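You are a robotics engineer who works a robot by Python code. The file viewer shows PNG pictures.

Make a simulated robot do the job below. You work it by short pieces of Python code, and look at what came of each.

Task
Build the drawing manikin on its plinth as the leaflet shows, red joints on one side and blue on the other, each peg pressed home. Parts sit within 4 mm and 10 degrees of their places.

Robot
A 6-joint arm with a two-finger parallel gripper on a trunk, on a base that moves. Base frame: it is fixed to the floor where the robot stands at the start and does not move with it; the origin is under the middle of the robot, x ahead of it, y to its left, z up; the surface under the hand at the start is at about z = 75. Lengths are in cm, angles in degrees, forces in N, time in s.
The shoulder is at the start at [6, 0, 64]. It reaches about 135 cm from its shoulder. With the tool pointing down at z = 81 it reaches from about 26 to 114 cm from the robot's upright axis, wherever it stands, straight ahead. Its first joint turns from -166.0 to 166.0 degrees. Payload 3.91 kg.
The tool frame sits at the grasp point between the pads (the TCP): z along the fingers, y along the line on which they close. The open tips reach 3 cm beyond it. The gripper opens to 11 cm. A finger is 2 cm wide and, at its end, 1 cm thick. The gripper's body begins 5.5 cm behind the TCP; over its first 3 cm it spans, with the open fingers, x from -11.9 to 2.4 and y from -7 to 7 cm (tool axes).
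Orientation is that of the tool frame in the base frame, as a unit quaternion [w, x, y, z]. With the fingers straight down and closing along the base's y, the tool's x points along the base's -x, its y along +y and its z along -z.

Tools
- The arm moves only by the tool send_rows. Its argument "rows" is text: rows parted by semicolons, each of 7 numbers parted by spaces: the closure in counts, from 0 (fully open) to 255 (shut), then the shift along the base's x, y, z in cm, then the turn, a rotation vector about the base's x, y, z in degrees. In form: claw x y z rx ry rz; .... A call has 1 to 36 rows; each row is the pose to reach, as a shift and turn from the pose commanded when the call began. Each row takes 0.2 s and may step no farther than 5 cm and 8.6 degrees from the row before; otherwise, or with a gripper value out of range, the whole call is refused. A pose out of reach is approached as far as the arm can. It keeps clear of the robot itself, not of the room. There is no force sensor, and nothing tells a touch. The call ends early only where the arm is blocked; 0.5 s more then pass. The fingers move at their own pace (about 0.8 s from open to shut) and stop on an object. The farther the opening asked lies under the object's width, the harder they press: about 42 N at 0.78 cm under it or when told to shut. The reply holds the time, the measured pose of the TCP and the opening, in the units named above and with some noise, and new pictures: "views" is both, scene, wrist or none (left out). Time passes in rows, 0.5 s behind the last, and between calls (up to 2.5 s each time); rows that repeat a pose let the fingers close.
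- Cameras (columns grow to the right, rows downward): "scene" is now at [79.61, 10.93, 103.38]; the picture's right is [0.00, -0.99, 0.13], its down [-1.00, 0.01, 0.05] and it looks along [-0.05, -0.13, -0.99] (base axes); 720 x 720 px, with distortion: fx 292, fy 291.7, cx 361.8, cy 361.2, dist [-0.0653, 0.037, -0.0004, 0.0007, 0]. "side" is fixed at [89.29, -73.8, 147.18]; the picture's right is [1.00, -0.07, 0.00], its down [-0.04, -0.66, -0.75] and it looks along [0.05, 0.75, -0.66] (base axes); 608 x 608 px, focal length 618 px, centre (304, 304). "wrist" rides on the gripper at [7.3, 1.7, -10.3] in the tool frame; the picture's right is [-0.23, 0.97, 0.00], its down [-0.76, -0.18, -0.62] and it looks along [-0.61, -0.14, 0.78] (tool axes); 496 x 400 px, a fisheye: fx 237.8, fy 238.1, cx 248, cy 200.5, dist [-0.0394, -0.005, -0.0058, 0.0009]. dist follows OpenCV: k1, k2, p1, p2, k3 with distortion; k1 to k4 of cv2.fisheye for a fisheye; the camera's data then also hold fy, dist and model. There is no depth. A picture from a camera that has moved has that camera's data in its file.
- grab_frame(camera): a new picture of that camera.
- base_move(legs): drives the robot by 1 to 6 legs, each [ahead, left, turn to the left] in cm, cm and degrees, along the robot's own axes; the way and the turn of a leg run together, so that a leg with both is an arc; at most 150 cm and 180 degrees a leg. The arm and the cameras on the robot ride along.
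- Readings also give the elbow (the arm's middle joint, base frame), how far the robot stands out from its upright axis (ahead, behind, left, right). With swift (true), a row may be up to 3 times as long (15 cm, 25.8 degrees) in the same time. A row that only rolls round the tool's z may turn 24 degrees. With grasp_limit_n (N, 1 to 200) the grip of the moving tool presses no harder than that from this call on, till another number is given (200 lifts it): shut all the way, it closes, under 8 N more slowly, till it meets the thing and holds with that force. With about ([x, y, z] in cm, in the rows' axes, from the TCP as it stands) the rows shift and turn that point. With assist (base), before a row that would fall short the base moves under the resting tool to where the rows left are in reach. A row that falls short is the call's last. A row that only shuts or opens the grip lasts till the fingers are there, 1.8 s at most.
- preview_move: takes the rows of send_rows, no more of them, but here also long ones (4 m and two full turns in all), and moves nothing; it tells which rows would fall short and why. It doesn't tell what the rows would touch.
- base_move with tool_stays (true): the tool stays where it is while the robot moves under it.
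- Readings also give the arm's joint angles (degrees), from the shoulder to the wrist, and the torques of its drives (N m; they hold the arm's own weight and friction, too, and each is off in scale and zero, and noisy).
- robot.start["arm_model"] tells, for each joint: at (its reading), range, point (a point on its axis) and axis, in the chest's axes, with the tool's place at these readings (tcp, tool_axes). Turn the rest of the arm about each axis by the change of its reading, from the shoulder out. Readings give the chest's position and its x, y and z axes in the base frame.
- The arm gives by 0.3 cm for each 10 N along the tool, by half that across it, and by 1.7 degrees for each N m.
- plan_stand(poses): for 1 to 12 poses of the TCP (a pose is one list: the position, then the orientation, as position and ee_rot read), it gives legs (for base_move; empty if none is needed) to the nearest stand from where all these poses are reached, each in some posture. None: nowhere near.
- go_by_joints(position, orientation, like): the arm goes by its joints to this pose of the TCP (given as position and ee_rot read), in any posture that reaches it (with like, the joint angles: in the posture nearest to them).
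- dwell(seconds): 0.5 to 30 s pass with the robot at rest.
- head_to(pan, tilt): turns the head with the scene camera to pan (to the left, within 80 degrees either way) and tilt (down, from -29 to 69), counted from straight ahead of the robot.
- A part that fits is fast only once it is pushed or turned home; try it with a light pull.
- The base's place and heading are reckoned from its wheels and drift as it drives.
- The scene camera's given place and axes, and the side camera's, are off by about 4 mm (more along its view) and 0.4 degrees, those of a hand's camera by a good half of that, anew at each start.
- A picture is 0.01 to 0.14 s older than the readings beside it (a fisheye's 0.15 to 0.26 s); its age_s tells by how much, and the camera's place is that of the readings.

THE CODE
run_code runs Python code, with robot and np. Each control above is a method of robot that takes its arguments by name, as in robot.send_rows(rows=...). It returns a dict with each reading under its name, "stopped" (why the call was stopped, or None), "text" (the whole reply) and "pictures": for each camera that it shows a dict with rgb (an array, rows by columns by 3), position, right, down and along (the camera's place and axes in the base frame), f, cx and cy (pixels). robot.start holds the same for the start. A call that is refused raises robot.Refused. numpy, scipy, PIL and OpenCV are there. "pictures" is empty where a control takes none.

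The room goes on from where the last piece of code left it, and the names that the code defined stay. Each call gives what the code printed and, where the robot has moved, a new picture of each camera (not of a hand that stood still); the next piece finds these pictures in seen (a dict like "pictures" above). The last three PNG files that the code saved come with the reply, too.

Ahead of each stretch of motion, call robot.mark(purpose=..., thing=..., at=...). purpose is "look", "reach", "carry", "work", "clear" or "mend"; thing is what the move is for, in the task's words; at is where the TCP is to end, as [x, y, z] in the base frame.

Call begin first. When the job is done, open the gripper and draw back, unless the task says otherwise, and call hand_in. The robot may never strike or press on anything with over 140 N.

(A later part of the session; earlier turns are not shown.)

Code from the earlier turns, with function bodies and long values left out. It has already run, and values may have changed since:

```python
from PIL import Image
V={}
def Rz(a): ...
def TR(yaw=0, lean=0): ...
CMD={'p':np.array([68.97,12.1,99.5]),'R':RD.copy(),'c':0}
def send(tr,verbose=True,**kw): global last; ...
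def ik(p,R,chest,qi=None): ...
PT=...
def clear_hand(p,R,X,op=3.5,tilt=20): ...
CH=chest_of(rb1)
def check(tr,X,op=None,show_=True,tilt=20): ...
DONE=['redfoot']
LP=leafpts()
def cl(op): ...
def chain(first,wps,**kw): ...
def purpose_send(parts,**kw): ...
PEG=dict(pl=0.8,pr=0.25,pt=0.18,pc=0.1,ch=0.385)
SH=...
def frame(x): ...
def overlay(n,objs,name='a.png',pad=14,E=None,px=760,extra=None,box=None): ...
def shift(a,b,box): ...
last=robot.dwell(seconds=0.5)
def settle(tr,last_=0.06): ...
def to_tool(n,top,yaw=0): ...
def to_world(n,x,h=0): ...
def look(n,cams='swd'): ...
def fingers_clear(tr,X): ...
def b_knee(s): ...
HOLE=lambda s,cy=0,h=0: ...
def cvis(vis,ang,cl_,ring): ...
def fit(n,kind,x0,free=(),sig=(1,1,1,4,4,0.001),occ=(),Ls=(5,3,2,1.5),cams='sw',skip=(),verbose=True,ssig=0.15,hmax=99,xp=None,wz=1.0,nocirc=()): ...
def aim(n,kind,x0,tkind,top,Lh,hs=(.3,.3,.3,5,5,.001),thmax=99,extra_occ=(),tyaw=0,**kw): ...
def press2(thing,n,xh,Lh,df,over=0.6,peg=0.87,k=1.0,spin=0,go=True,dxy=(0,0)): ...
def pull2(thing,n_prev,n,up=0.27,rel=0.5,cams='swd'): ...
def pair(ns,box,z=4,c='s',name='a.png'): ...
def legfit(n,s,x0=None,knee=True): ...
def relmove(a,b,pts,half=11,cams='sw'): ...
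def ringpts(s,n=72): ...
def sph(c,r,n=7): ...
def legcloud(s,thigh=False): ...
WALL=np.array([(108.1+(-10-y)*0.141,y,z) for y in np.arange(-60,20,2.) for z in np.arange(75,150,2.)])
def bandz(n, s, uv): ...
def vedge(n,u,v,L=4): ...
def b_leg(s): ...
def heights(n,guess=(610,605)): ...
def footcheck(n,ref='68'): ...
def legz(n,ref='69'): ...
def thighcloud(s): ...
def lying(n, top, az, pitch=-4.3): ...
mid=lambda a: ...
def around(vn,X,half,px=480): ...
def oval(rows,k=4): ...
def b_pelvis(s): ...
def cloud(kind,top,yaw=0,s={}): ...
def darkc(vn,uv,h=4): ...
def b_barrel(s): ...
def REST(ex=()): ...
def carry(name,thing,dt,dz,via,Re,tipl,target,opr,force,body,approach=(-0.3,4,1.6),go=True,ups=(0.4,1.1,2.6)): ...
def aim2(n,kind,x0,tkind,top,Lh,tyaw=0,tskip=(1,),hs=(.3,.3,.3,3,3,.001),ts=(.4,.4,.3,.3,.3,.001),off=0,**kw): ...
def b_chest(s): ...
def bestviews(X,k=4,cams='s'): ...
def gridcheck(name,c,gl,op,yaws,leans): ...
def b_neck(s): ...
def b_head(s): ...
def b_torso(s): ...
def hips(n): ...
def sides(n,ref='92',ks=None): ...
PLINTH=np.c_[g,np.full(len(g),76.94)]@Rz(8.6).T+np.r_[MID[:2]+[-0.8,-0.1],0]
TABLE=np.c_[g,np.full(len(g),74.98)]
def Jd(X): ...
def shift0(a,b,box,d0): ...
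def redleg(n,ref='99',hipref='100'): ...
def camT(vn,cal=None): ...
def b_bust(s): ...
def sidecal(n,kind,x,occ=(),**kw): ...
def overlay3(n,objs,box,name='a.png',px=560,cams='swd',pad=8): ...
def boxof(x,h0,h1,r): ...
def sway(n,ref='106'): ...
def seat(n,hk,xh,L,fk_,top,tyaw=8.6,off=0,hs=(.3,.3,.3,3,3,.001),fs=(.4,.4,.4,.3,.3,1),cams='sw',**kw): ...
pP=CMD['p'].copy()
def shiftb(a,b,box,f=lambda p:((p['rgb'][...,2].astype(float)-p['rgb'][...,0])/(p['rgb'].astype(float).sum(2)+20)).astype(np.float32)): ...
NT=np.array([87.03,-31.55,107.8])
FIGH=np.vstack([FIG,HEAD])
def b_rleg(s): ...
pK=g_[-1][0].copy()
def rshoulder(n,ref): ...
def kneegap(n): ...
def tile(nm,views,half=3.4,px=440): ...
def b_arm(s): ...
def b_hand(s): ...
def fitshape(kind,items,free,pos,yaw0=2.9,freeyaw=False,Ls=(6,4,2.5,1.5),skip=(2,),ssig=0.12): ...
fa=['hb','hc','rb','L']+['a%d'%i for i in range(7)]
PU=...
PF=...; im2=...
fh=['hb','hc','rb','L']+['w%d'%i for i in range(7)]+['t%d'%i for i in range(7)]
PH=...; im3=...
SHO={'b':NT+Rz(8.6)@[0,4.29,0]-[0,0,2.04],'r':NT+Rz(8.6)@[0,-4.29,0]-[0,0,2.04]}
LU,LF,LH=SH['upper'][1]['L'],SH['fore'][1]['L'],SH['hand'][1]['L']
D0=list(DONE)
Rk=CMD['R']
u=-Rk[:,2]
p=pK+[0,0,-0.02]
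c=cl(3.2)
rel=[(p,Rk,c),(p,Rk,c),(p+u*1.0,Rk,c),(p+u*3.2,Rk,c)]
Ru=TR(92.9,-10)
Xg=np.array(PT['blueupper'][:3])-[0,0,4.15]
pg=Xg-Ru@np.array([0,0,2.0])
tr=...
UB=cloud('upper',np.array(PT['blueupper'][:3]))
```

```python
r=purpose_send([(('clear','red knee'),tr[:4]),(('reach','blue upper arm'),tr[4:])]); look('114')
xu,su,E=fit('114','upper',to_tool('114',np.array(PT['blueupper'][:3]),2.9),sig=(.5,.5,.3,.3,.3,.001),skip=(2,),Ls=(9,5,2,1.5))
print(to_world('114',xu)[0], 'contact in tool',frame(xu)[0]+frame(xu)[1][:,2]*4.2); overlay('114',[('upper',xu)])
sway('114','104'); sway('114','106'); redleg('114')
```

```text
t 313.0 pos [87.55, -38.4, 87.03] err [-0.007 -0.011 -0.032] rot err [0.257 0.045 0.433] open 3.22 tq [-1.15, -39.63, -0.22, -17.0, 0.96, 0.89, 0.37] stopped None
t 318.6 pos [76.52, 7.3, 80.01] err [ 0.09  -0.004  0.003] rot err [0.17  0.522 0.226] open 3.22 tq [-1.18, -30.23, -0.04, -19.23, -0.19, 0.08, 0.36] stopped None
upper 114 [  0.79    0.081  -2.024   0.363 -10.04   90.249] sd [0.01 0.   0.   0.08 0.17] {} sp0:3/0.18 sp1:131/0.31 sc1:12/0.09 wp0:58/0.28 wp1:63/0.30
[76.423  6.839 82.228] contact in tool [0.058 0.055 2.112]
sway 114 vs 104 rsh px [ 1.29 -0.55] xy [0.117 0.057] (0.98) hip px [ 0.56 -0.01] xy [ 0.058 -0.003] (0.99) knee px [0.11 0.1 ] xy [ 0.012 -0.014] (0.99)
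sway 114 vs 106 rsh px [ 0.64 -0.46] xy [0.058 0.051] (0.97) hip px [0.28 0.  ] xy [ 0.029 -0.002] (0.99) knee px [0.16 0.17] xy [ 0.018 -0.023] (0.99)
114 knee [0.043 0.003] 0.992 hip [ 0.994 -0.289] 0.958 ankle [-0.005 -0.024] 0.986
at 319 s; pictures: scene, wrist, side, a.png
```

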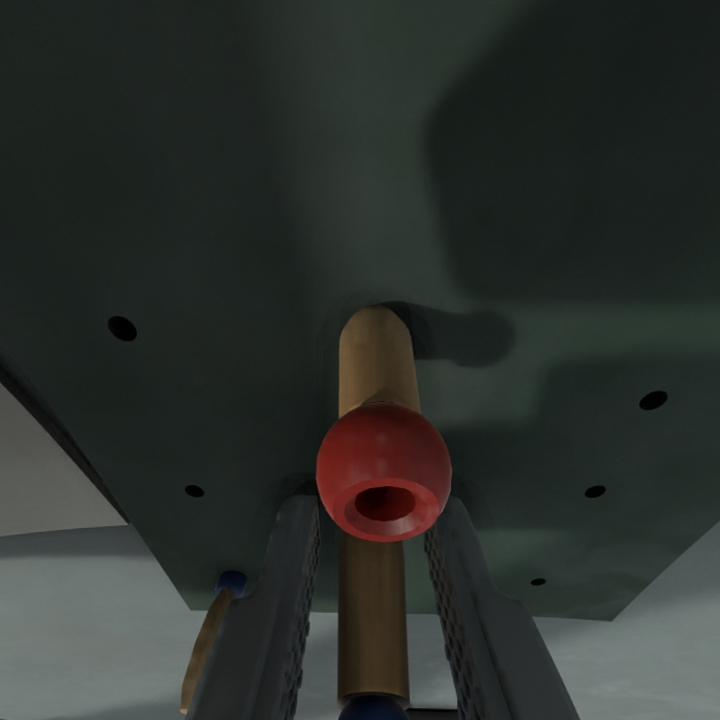

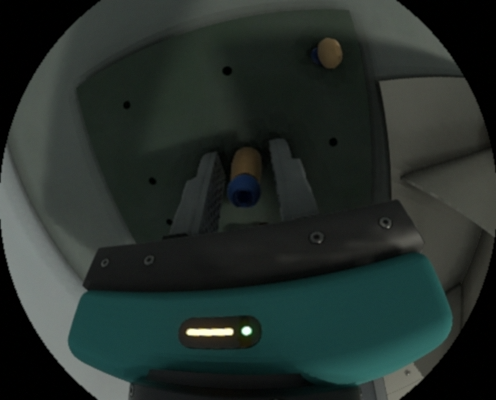

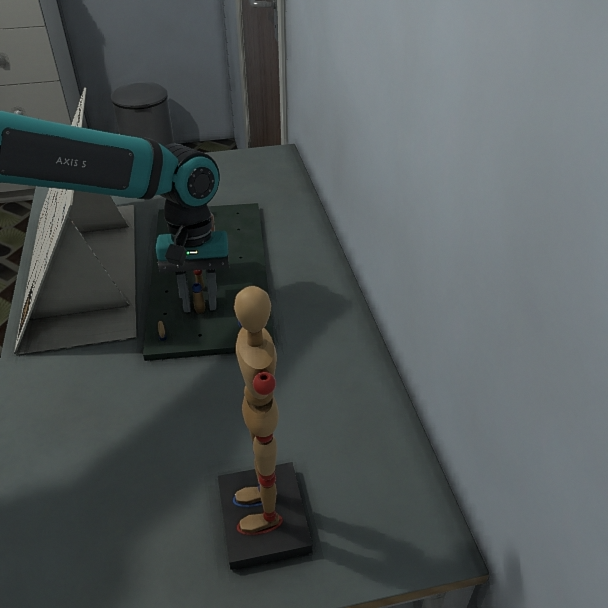

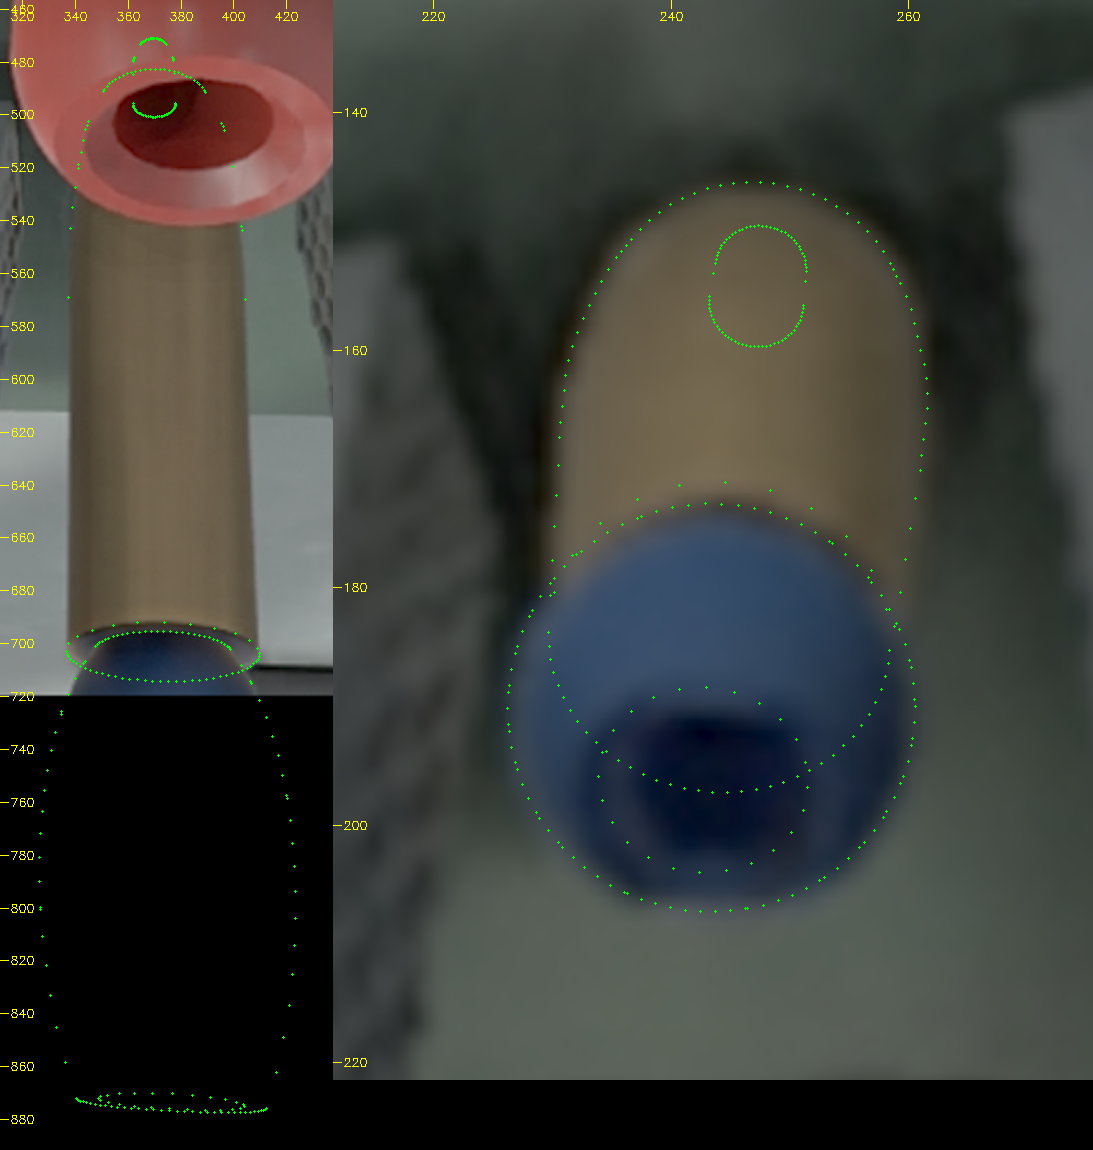

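```python
tt,RR=frame(xu); dt=np.array([0.03,0.04,0.0]); tipl=tt+RR[:,2]*(LU+0.87)-dt; tipl[1]=0
Re=TR(98.6,-10); tgt=SHO['b']+[0.08,0.06,0.8]
tr=carry('blueupper','blue upper arm',dt,0,[(np.array([0.1,-0.6,4.0]),None),(np.array([81,-7,100.]),TR(96,-10)),(np.array([85,-18.5,111.5]),Re)],Re,tipl,tgt,(1.6,1.95),20,FIGH,approach=(-0.4,3.2,1.5))
look('115')
x0_=xu.copy(); x0_[:3]-=dt; x0_[1]=0
def b_bust2(s):
    pcs,cir=b_bust(s); Hh={**PEG,**SH['head'][1]}; return pcs+[[(a,b,h-Hh['L'],c,d) for a,b,h,c,d in b_head(Hh)[0][0]]],cir[1:]
SH['bust2']=(b_bust2,dict(o=1.70))
def offsh(side,h=0): return np.array([0,4.29 if side=='b' else -4.29,2.04-h])
xu5,xf5,df=seat('115','upper',x0_,LU+0.87,'bust2',NT+[0.1,0.03,0],off=offsh('b'))
overlay3('115',[('bust2',xf5),('upper',xu5)],boxof(xu5,1,9,1.6),cams='sw',px=700)
```

```text
rows 24 {'fore': 17.2, 'wrist': 16.0, 'body': 5.5, 'neck': 8.9, 'wcam': 9.3, 'scam': 10.2, 'brk': 11.5, 'fing': 2.0} q end [ -4.   2.   0.  84. -10.  93. -95.] j6 max 95.0 j7 -95.0 -52.0
rows 24 {'fore': 25.8, 'wrist': 19.4, 'body': 16.8, 'neck': 20.2, 'wcam': 23.7, 'scam': 20.7, 'brk': 22.3, 'fing': 21.6} q end [ -4.   2.   0.  84. -10.  93. -95.] j6 max 95.0 j7 -95.0 -52.0
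rows 24 {'fore': 2.8, 'wrist': 9.6, 'body': 7.3, 'neck': 11.5, 'wcam': 11.2, 'scam': 11.1, 'brk': 13.6, 'fing': 10.4} q end [ -4.   2.   0.  84. -10.  93. -95.] j6 max 95.0 j7 -95.0 -52.0
rows 24 {'fore': 19.0, 'wrist': 14.8, 'body': 4.5, 'neck': 7.8, 'wcam': 10.3, 'scam': 2.1, 'brk': 8.5, 'fing': 3.7} q end [ -4.   2.   0.  84. -10.  93. -95.] j6 max 95.0 j7 -95.0 -52.0
held [np.float64(0.6), np.float64(5.0)] target [ 86.41  -26.86  111.132]
t 320.3 pos [76.38, 7.28, 80.17] err [-0.012  0.007  0.158] rot err [0.1   0.116 0.261] open 1.65 tq [-0.56, -30.14, -0.15, -18.22, -0.11, 0.32, 0.33] stopped None
t 324.8 pos [86.59, -26.86, 111.14] err [0.18  0.    0.008] rot err [0.214 0.302 0.249] open 1.65 tq [-1.11, -25.24, -0.19, -21.02, -0.19, 0.0, 0.36] stopped None
upper 115 [  0.725   0.032  -2.03    0.28  -10.518  90.249] sd [0.01 0.   0.   0.08 0.12] {} sp0:6/0.66 sp1:90/0.45 sp2:26/0.48 sc1:14/0.32 wp0:51/0.29 wp1:39/0.19
bust2 115 [  3.998   0.154   4.063   0.151 -10.065  89.354] sd [0.01 0.   0.01 0.07 0.1 ] {} sp0:29/0.12 sp2:25/0.30 sc0:6/0.20 sc2:22/0.32 wp0:40/0.26 wp1:67/0.40 wp2:22/0.18 wp4:34/0.15 wc0:3/0.26 wc1:36/1.20 wc2:12/1.12
diff [0.19  0.078 0.77 ] hole [ 86.343 -27.232 105.857] axis [ 0.001  0.013 -1.   ] fig axis [ 0.     0.005 -1.   ]
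at 325 s; pictures: scene, wrist, side, a.png
```

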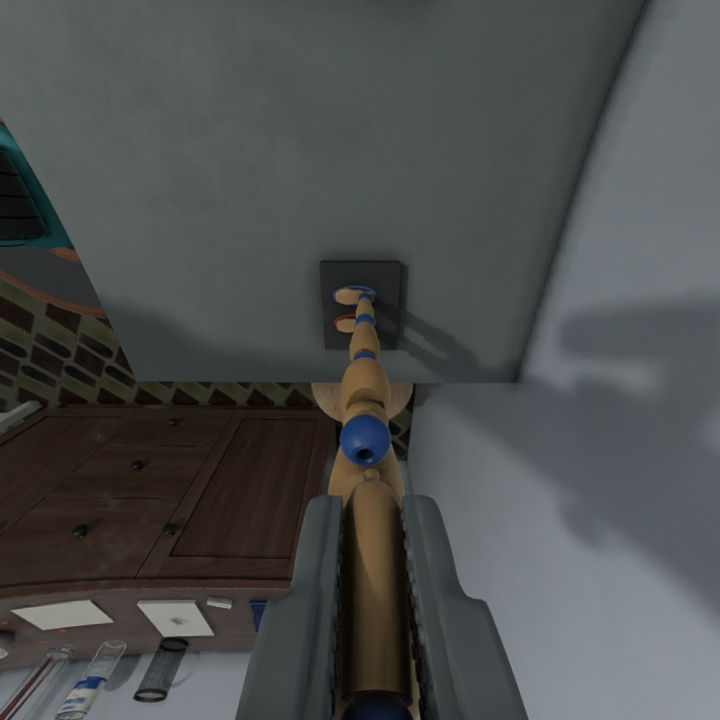

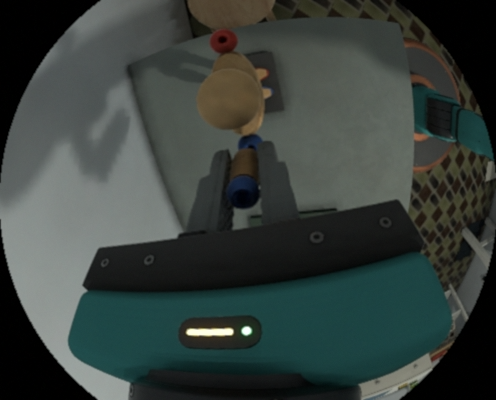

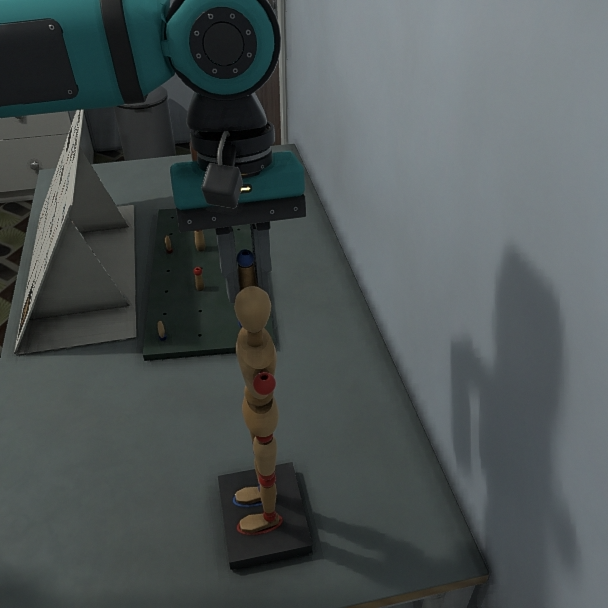

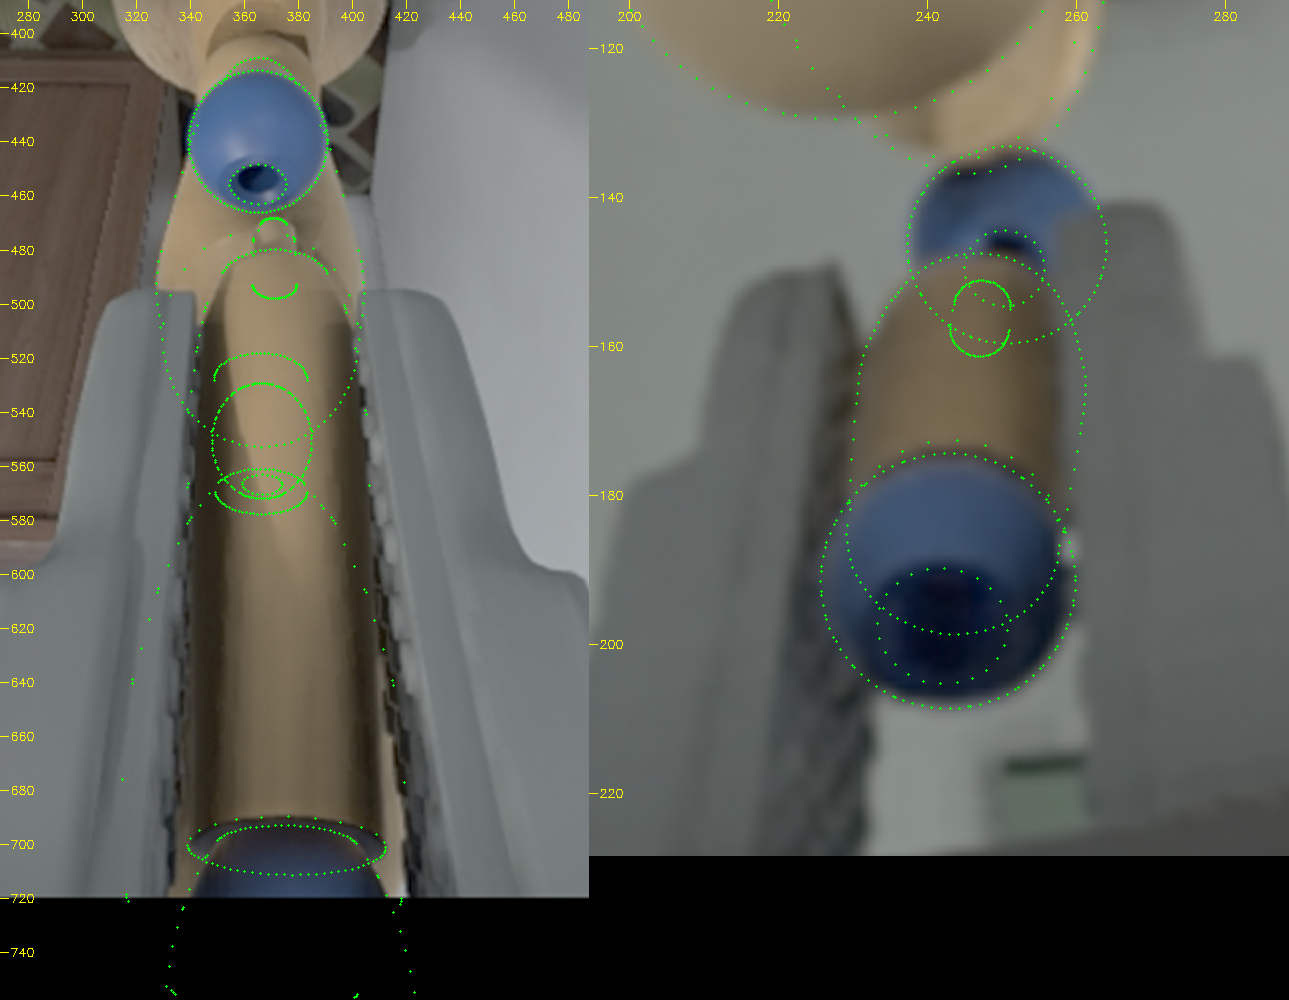

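```python
def nudge(thing,d,R=None):
    p=CMD['p']+np.array(d); R=CMD['R'] if R is None else R
    robot.mark(purpose='carry',thing=thing,at=[float(x) for x in p.round(1)])
    return send([(CMD['p']+np.array(d)*[0.9,0.9,0.55],R,255),(p+[0,0,0.05],R,255),(p,R,255)])
tq0=np.array(last['joint torques'])
r=nudge('blue upper arm',[-0.15,-0.10,-0.58]); look('116')
xu5,xf5,df=seat('116','upper',xu5,LU+0.87,'bust2',NT+[0.0,0.03,0.08],off=offsh('b')); sway('116','115')
overlay3('116',[('bust2',xf5),('upper',xu5)],boxof(xu5,4,9,1.3),cams='sw',px=700)
```

```text
t 325.8 pos [86.25, -26.94, 110.68] err [-0.01   0.02   0.128] rot err [0.214 0.302 0.249] open 1.65 tq [-0.65, -24.95, 0.03, -21.02, -0.28, -0.1, 0.33] stopped None
upper 116 [  0.723   0.046  -2.027   0.469 -10.572  90.249] sd [0.01 0.01 0.   0.1  0.11] {} sp0:5/0.90 sp1:84/0.41 sp2:36/0.48 sc1:14/0.33 wp0:50/0.24 wp1:42/0.20
bust2 116 [  4.039  -0.099   3.559  -0.066 -10.003  89.013] sd [0.   0.   0.01 0.07 0.08] {} sp0:36/0.20 sp2:18/0.18 sc0:2/0.27 sc2:27/0.14 wp0:40/0.43 wp1:67/0.34 wp2:21/0.36 wp4:36/0.09 wc0:2/0.19 wc1:36/1.14
diff [-0.015  0.01   0.268] hole [ 86.371 -27.254 105.758] axis [ 0.003  0.014 -1.   ] fig axis [-0.004  0.003 -1.   ]
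sway 116 vs 115 rsh px [-0.03 -0.03] xy [-0.003  0.003] (1.00) hip px [-0.01 -0.  ] xy [-0.001  0.001] (1.00) knee px [-0.01 -0.  ] xy [-0.001  0.001] (1.00)
at 326 s; pictures: scene, wrist, side, a.png
```

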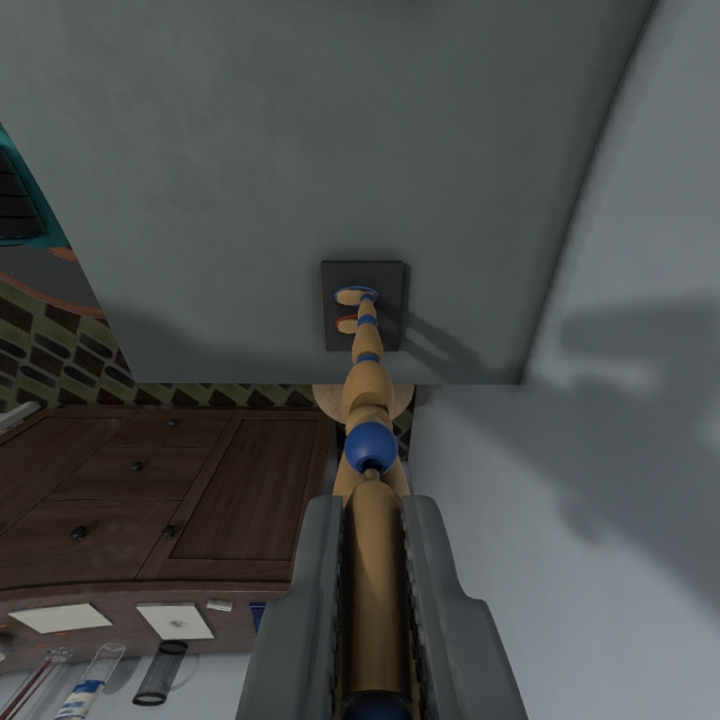

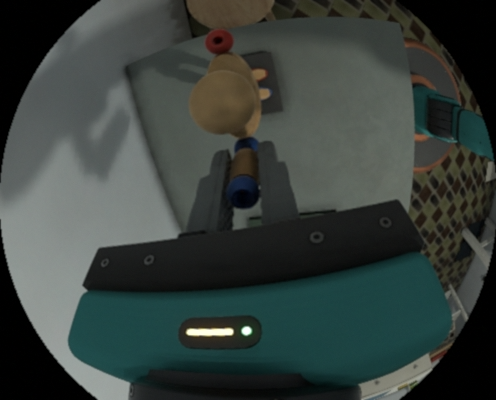

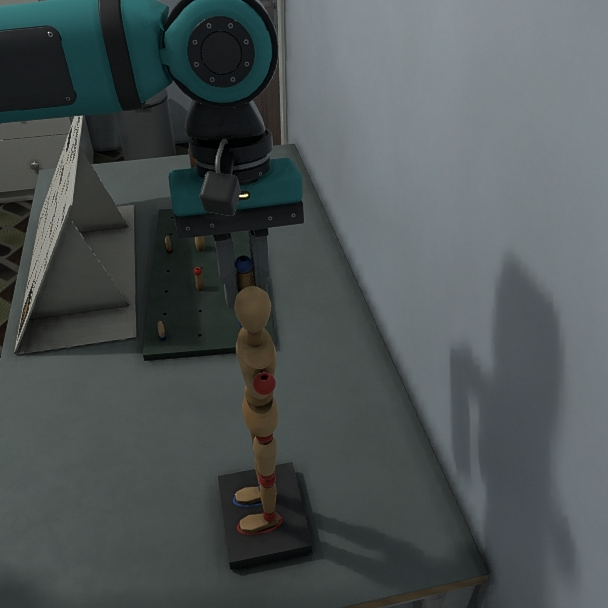

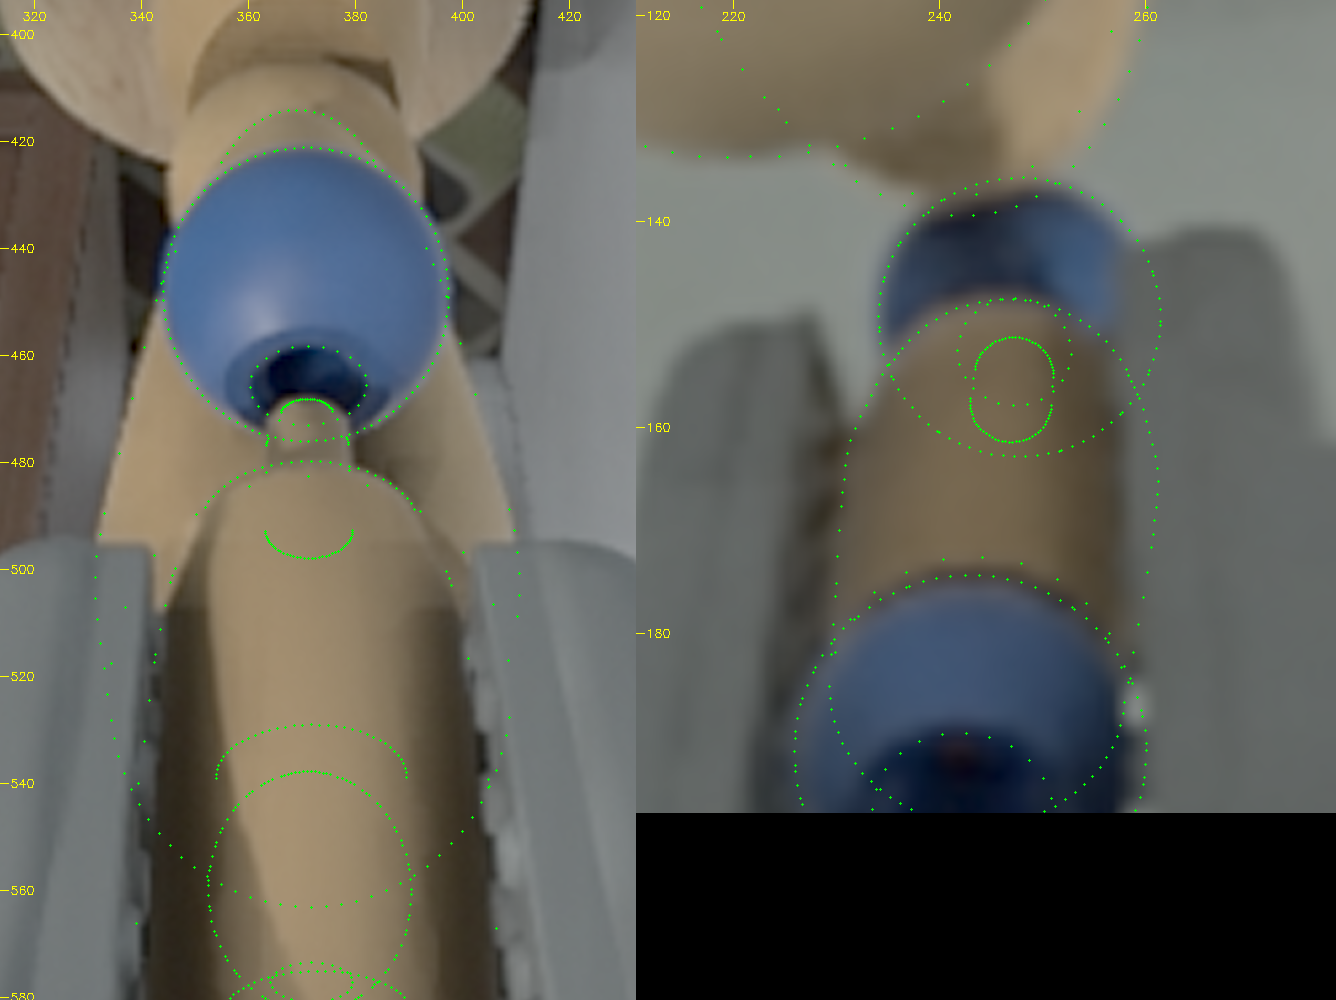

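```python
def press3(thing,free,over,dxy=(0,0),peg=0.85):
    global pP,tqF,OV
    tqF=np.array(last['joint torques']); R=CMD['R']; p0=CMD['p'].copy(); dz=free+peg; OV=over
    zs=[free*0.6+0.05,free+0.3,free+0.65,dz+over*0.45,dz+over]
    tr=[(p0+np.r_[np.array(dxy)*min(1,0.5+0.25*i),-z],R,255) for i,z in enumerate(zs)]
    robot.mark(purpose='work',thing=thing,at=[float(x) for x in (p0-[0,0,dz]).round(1)])
    r=send(tr); pP=CMD['p'].copy(); dq=np.array(r['joint torques'])-tqF; print('dtq',dq.round(2),'F by j2 %.1f j4 %.1f'%(dq[1]/0.62,dq[3]/0.5)); return r
def rise(thing,zs,dxy=(0,0)):
    R=CMD['R']; robot.mark(purpose='work',thing=thing,at=[float(x) for x in (pP+[0,0,OV]).round(1)])
    r=send([(pP+np.r_[dxy,z],R,255) for z in zs]); dq=np.array(r['joint torques'])-tqF; print('dtq',dq.round(2),'F by j2 %.1f j4 %.1f'%(dq[1]/0.62,dq[3]/0.5)); return r
r=press3('blue upper arm',0.27,0.38,(0.04,-0.04)); look('117')
xu5,xf5,df=seat('117','upper',xu5,LU+0.87,'bust2',NT+[0.0,0.03,0.0],off=offsh('b'),skip=(2,)); sway('117','116')
overlay3('117',[('bust2',xf5),('upper',xu5)],boxof(xu5,4,9,1.3),cams='sw',px=700)
```

```text
t 327.1 pos [86.17, -26.95, 109.5] err [-0.13   0.05   0.448] rot err [-0.103  0.11   0.187] open 1.65 tq [-0.52, -19.89, -0.17, -16.44, -0.17, -0.13, 0.44] stopped None
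dtq [ 0.13  5.06 -0.2   4.58  0.11 -0.03  0.11] F by j2 8.2 j4 9.2
upper 117 [  0.718   0.029  -2.034   0.366 -10.188  90.249] sd [0.01 0.   0.   0.09 0.11] {} sp0:5/0.52 sp1:81/0.35 sc1:13/0.27 wp0:51/0.28 wp1:39/0.14
bust2 117 [ 4.224 -0.04   2.459  0.363 -9.729 89.087] sd [0.01 0.01 0.03 0.1  0.13] {} sp0:33/0.44 wp0:39/0.18 wp1:67/0.43 wp2:12/0.27 wp4:37/0.11 wc0:3/0.39 wc1:36/1.15
diff [ 0.035 -0.021 -0.82 ] hole [ 86.213 -27.315 105.775] axis [ 0.006  0.003 -1.   ] fig axis [ 0.007 -0.005 -1.   ]
sway 117 vs 116 rsh px [-1.13  0.15] xy [-0.102 -0.011] (0.98) hip px [-0.48  0.49] xy [-0.051 -0.059] (0.98) knee px [-0.1   0.33] xy [-0.012 -0.042] (0.99)
at 327 s; pictures: scene, wrist, side, a.png
```

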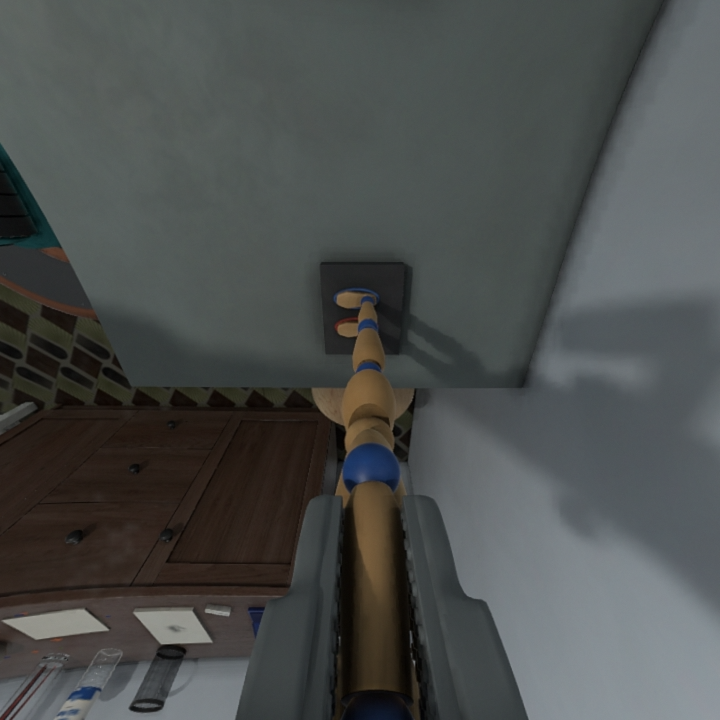

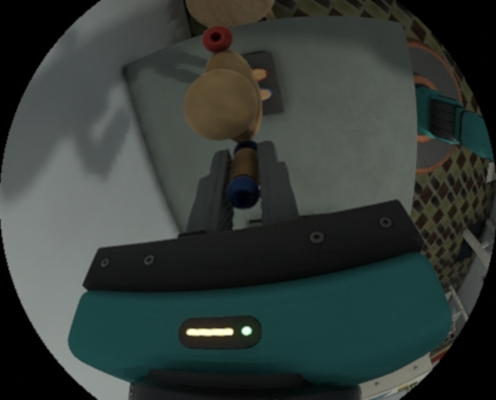

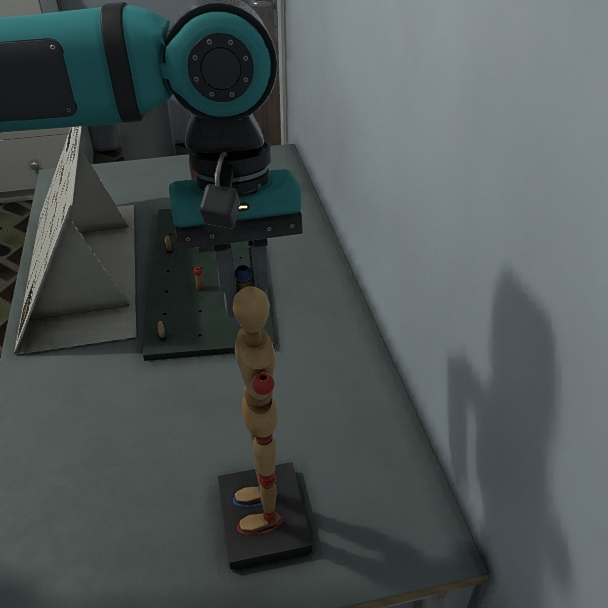

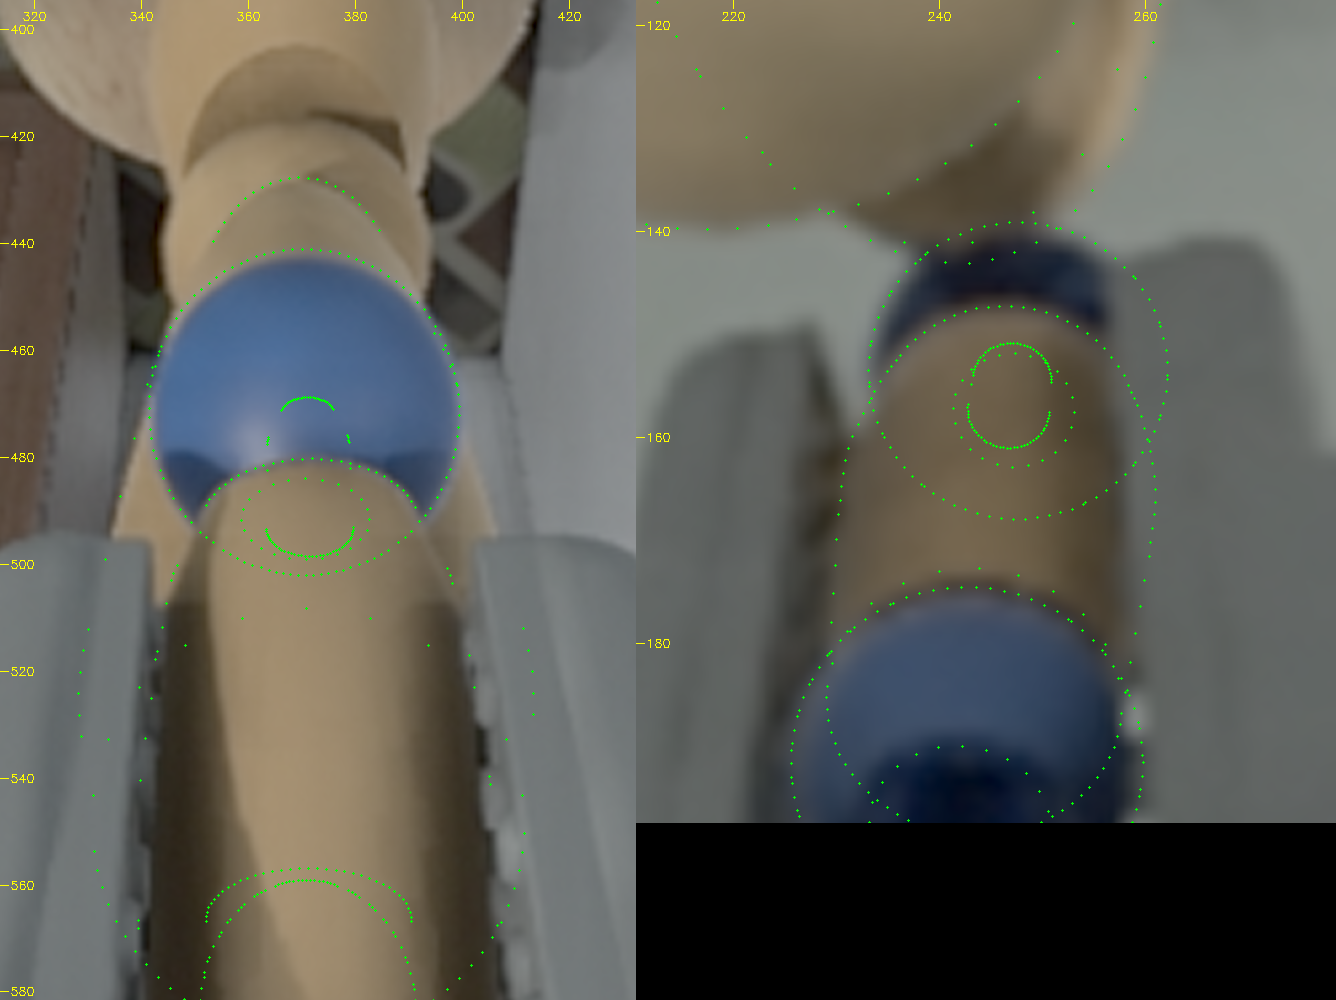

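```python
r=rise('blue upper arm',(0.33,0.48,0.52)); look('118')
xu8,xf8,df8=seat('118','upper',xu5,LU+0.87,'bust2',NT+[0.0,0.03,0.0],off=offsh('b'),skip=(2,)); sway('118','116'); sway('118','117')
print('shoulder ball in scene',shiftb(V['s117'],V['s118'],(336,432,405,472)),'plinth',shift(V['s117'],V['s118'],(310,250,345,360)))
pair(['117','118'],(330,425,412,520),8)
```

```text
t 327.8 pos [86.37, -27.0, 109.51] err [ 0.07   0.    -0.062] rot err [0.202 0.463 0.235] open 1.65 tq [-0.68, -27.01, -0.12, -22.28, -0.29, -0.15, 0.38] stopped None
dtq [-0.03 -2.06 -0.15 -1.26 -0.01 -0.05  0.05] F by j2 -3.3 j4 -2.5
upper 118 [  0.709   0.026  -2.037   0.315 -10.123  90.249] sd [0.01 0.   0.   0.09 0.1 ] {} sp0:5/0.55 sp1:80/0.34 sc1:13/0.20 wp0:51/0.20 wp1:39/0.12
bust2 118 [ 4.234 -0.036  2.478  0.194 -9.822 89.247] sd [0.   0.01 0.02 0.08 0.11] {} sp0:37/0.28 wp0:39/0.21 wp1:67/0.35 wp2:12/0.31 wp4:38/0.09 wc0:4/0.15 wc1:36/1.12
diff [ 0.024 -0.006 -0.81 ] hole [ 86.355 -27.293 105.764] axis [ 0.     0.008 -1.   ] fig axis [-0.001  0.002 -1.   ]
sway 118 vs 116 rsh px [0.24 0.66] xy [ 0.02  -0.081] (0.98) hip px [0.25 0.22] xy [ 0.025 -0.03 ] (0.99) knee px [ 0.05 -0.01] xy [0.006 0.   ] (1.00)
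sway 118 vs 117 rsh px [1.36 0.54] xy [ 0.121 -0.073] (0.98) hip px [ 0.69 -0.31] xy [0.072 0.035] (0.99) knee px [ 0.16 -0.33] xy [0.019 0.042] (0.99)
shoulder ball in scene (array([-0.05, -0.07]), 0.998) plinth (array([-0.23,  0.59], dtype=float32), 0.98)
at 328 s; pictures: scene, wrist, side, a.png
```

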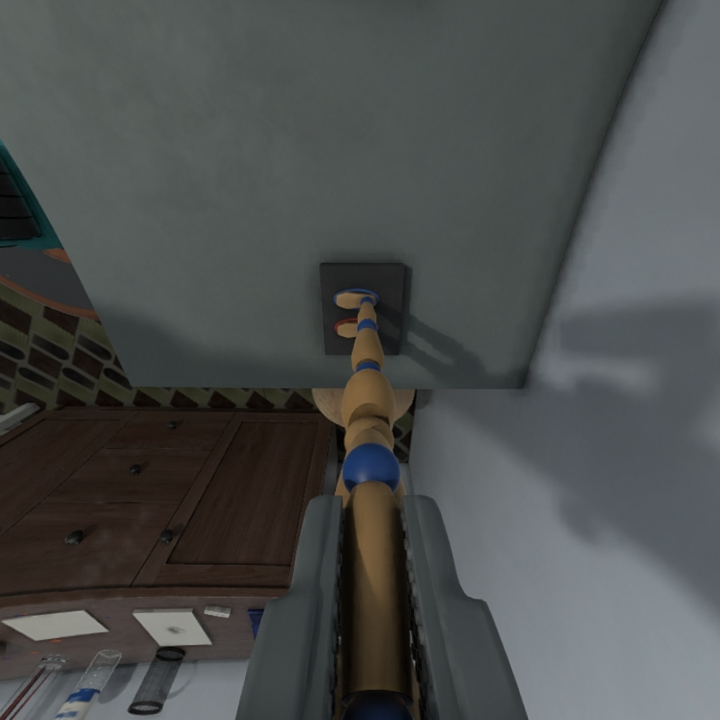

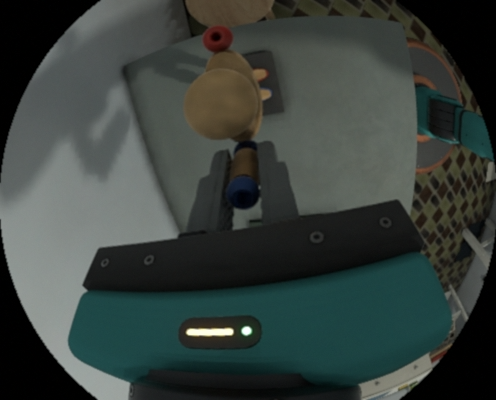

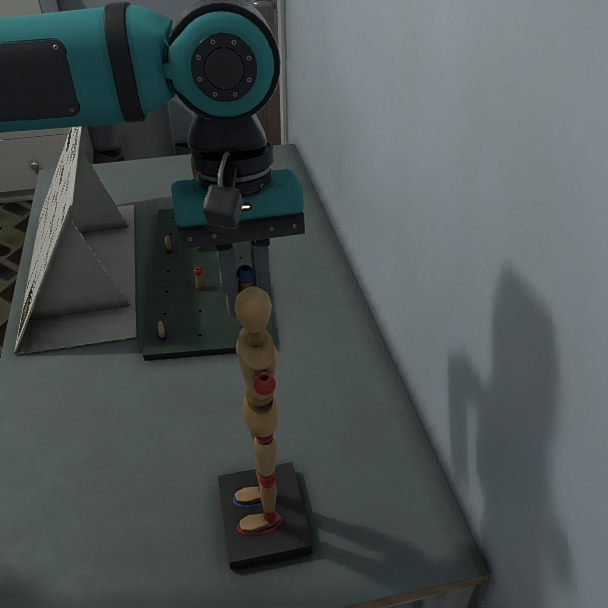

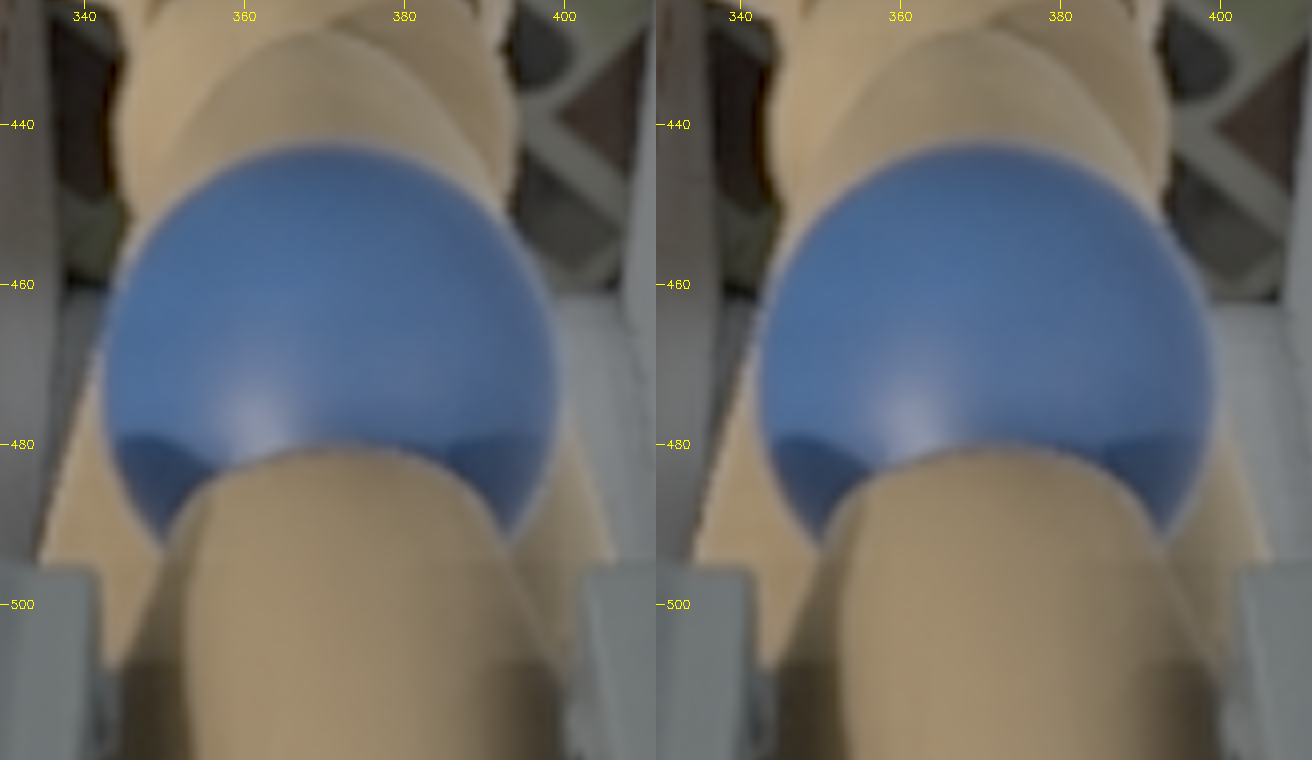

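```python
DONE.append('blueupper')
ARMS={'bu':cloud('upper',SHO['b']+[0,0,LU])}
def FIGNOW(): return np.vstack([FIGH]+list(ARMS.values()))
R0=CMD['R']; p=pP+[0,0,0.38]; c=cl(3.2); out=Rz(8.6)@np.array([0,1.,0])
rel=[(p,R0,c),(p,R0,c),(p+out*0.9+[0,0,0.25],R0,c),(p+out*3.0+[0,0,0.7],R0,c)]
Ru=TR(-87.1,-9); Xg=np.array(PT['redupper'][:3])-[0,0,4.15]; pg=Xg-Ru@np.array([0,0,2.0])
tr=settle(chain(rel,[((84.5,-15,109),TR(65,-9),c),((81,3,102),TR(-5,-9),c),((77,20,93),TR(-68,-9),c),(pg+[0,-0.3,6.8],Ru,c),(pg+[0,0,3.2],Ru,c,3),(pg,Ru,c,1.8)],w=8.2))
UR=cloud('upper',np.array(PT['redupper'][:3]))
ws=[check(tr[1:],X) for X in(FIGNOW(),WALL,LP,REST(['redupper']),UR)]; print(len(tr))
if min(min(w.values()) for w in ws)>=0.5:
    r=purpose_send([(('clear','blue upper arm'),tr[:4]),(('reach','red upper arm'),tr[4:])]); look('119')
    xu,su,E=fit('119','upper',to_tool('119',np.array(PT['redupper'][:3]),2.9),sig=(.5,.5,.3,.3,.3,.001),skip=(2,),Ls=(9,5,2,1.5))
    print(to_world('119',xu)[0], 'contact in tool',frame(xu)[0]+frame(xu)[1][:,2]*4.2); overlay3('119',[('upper',xu)],boxof(xu,0.8,6,1.2),cams='sw'); sway('119','114')
```

```text
rows 31 {'fore': 15.1, 'wrist': 14.0, 'body': 3.3, 'neck': 6.2, 'wcam': 7.6, 'scam': 6.2, 'brk': 8.8, 'fing': 0.6} q end [-44.  15.   0. 102.   8.  58. 127.] j6 max 98.0 j7 -95.0 128.0
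rows 31 {'fore': 23.2, 'wrist': 16.5, 'body': 16.0, 'neck': 17.9, 'wcam': 23.1, 'scam': 10.0, 'brk': 12.5, 'fing': 20.6} q end [-44.  15.   0. 102.   8.  58. 127.] j6 max 98.0 j7 -95.0 128.0
rows 31 {'fore': 3.4, 'wrist': 10.7, 'body': 9.8, 'neck': 12.7, 'wcam': 14.7, 'scam': 11.0, 'brk': 14.0, 'fing': 14.7} q end [-44.  15.   0. 102.   8.  58. 127.] j6 max 98.0 j7 -95.0 128.0
rows 31 {'fore': 18.8, 'wrist': 15.8, 'body': 5.4, 'neck': 9.5, 'wcam': 10.8, 'scam': 1.1, 'brk': 8.5, 'fing': 2.1} q end [-44.  15.   0. 102.   8.  58. 127.] j6 max 98.0 j7 -95.0 128.0
rows 31 {'fore': 18.0, 'wrist': 14.0, 'body': 3.3, 'neck': 6.2, 'wcam': 7.6, 'scam': 6.2, 'brk': 8.8, 'fing': 0.7} q end [-44.  15.   0. 102.   8.  58. 127.] j6 max 98.0 j7 -95.0 128.0
32
t 329.2 pos [85.79, -24.11, 110.29] err [-0.061 -0.076  0.158] rot err [0.202 0.463 0.235] open 3.16 tq [-0.83, -24.97, -0.02, -20.98, -0.12, -0.04, 0.3] stopped None
t 335.1 pos [75.56, 24.65, 79.92] err [-0.026  0.063 -0.093] rot err [ 0.092 -0.084  0.264] open 3.16 tq [-0.95, -36.93, 0.01, -20.03, -0.02, -0.05, 0.35] stopped None
upper 119 [  0.705   0.072  -2.177   0.     -9.508 -89.714] sd [0.01 0.   0.   0.06 0.13] {} sp1:161/0.32 sc1:13/0.10 wp0:62/0.45 wp1:67/0.23
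[75.563 24.935 82.21 ] contact in tool [0.012 0.072 1.965]
sway 119 vs 114 rsh px [-0.36 -0.2 ] xy [-0.032  0.026] (0.98) hip px [-0.21 -0.01] xy [-0.021  0.003] (0.99) knee px [-0.06  0.05] xy [-0.007 -0.006] (1.00)
at 335 s; pictures: scene, wrist, side, a.png
```

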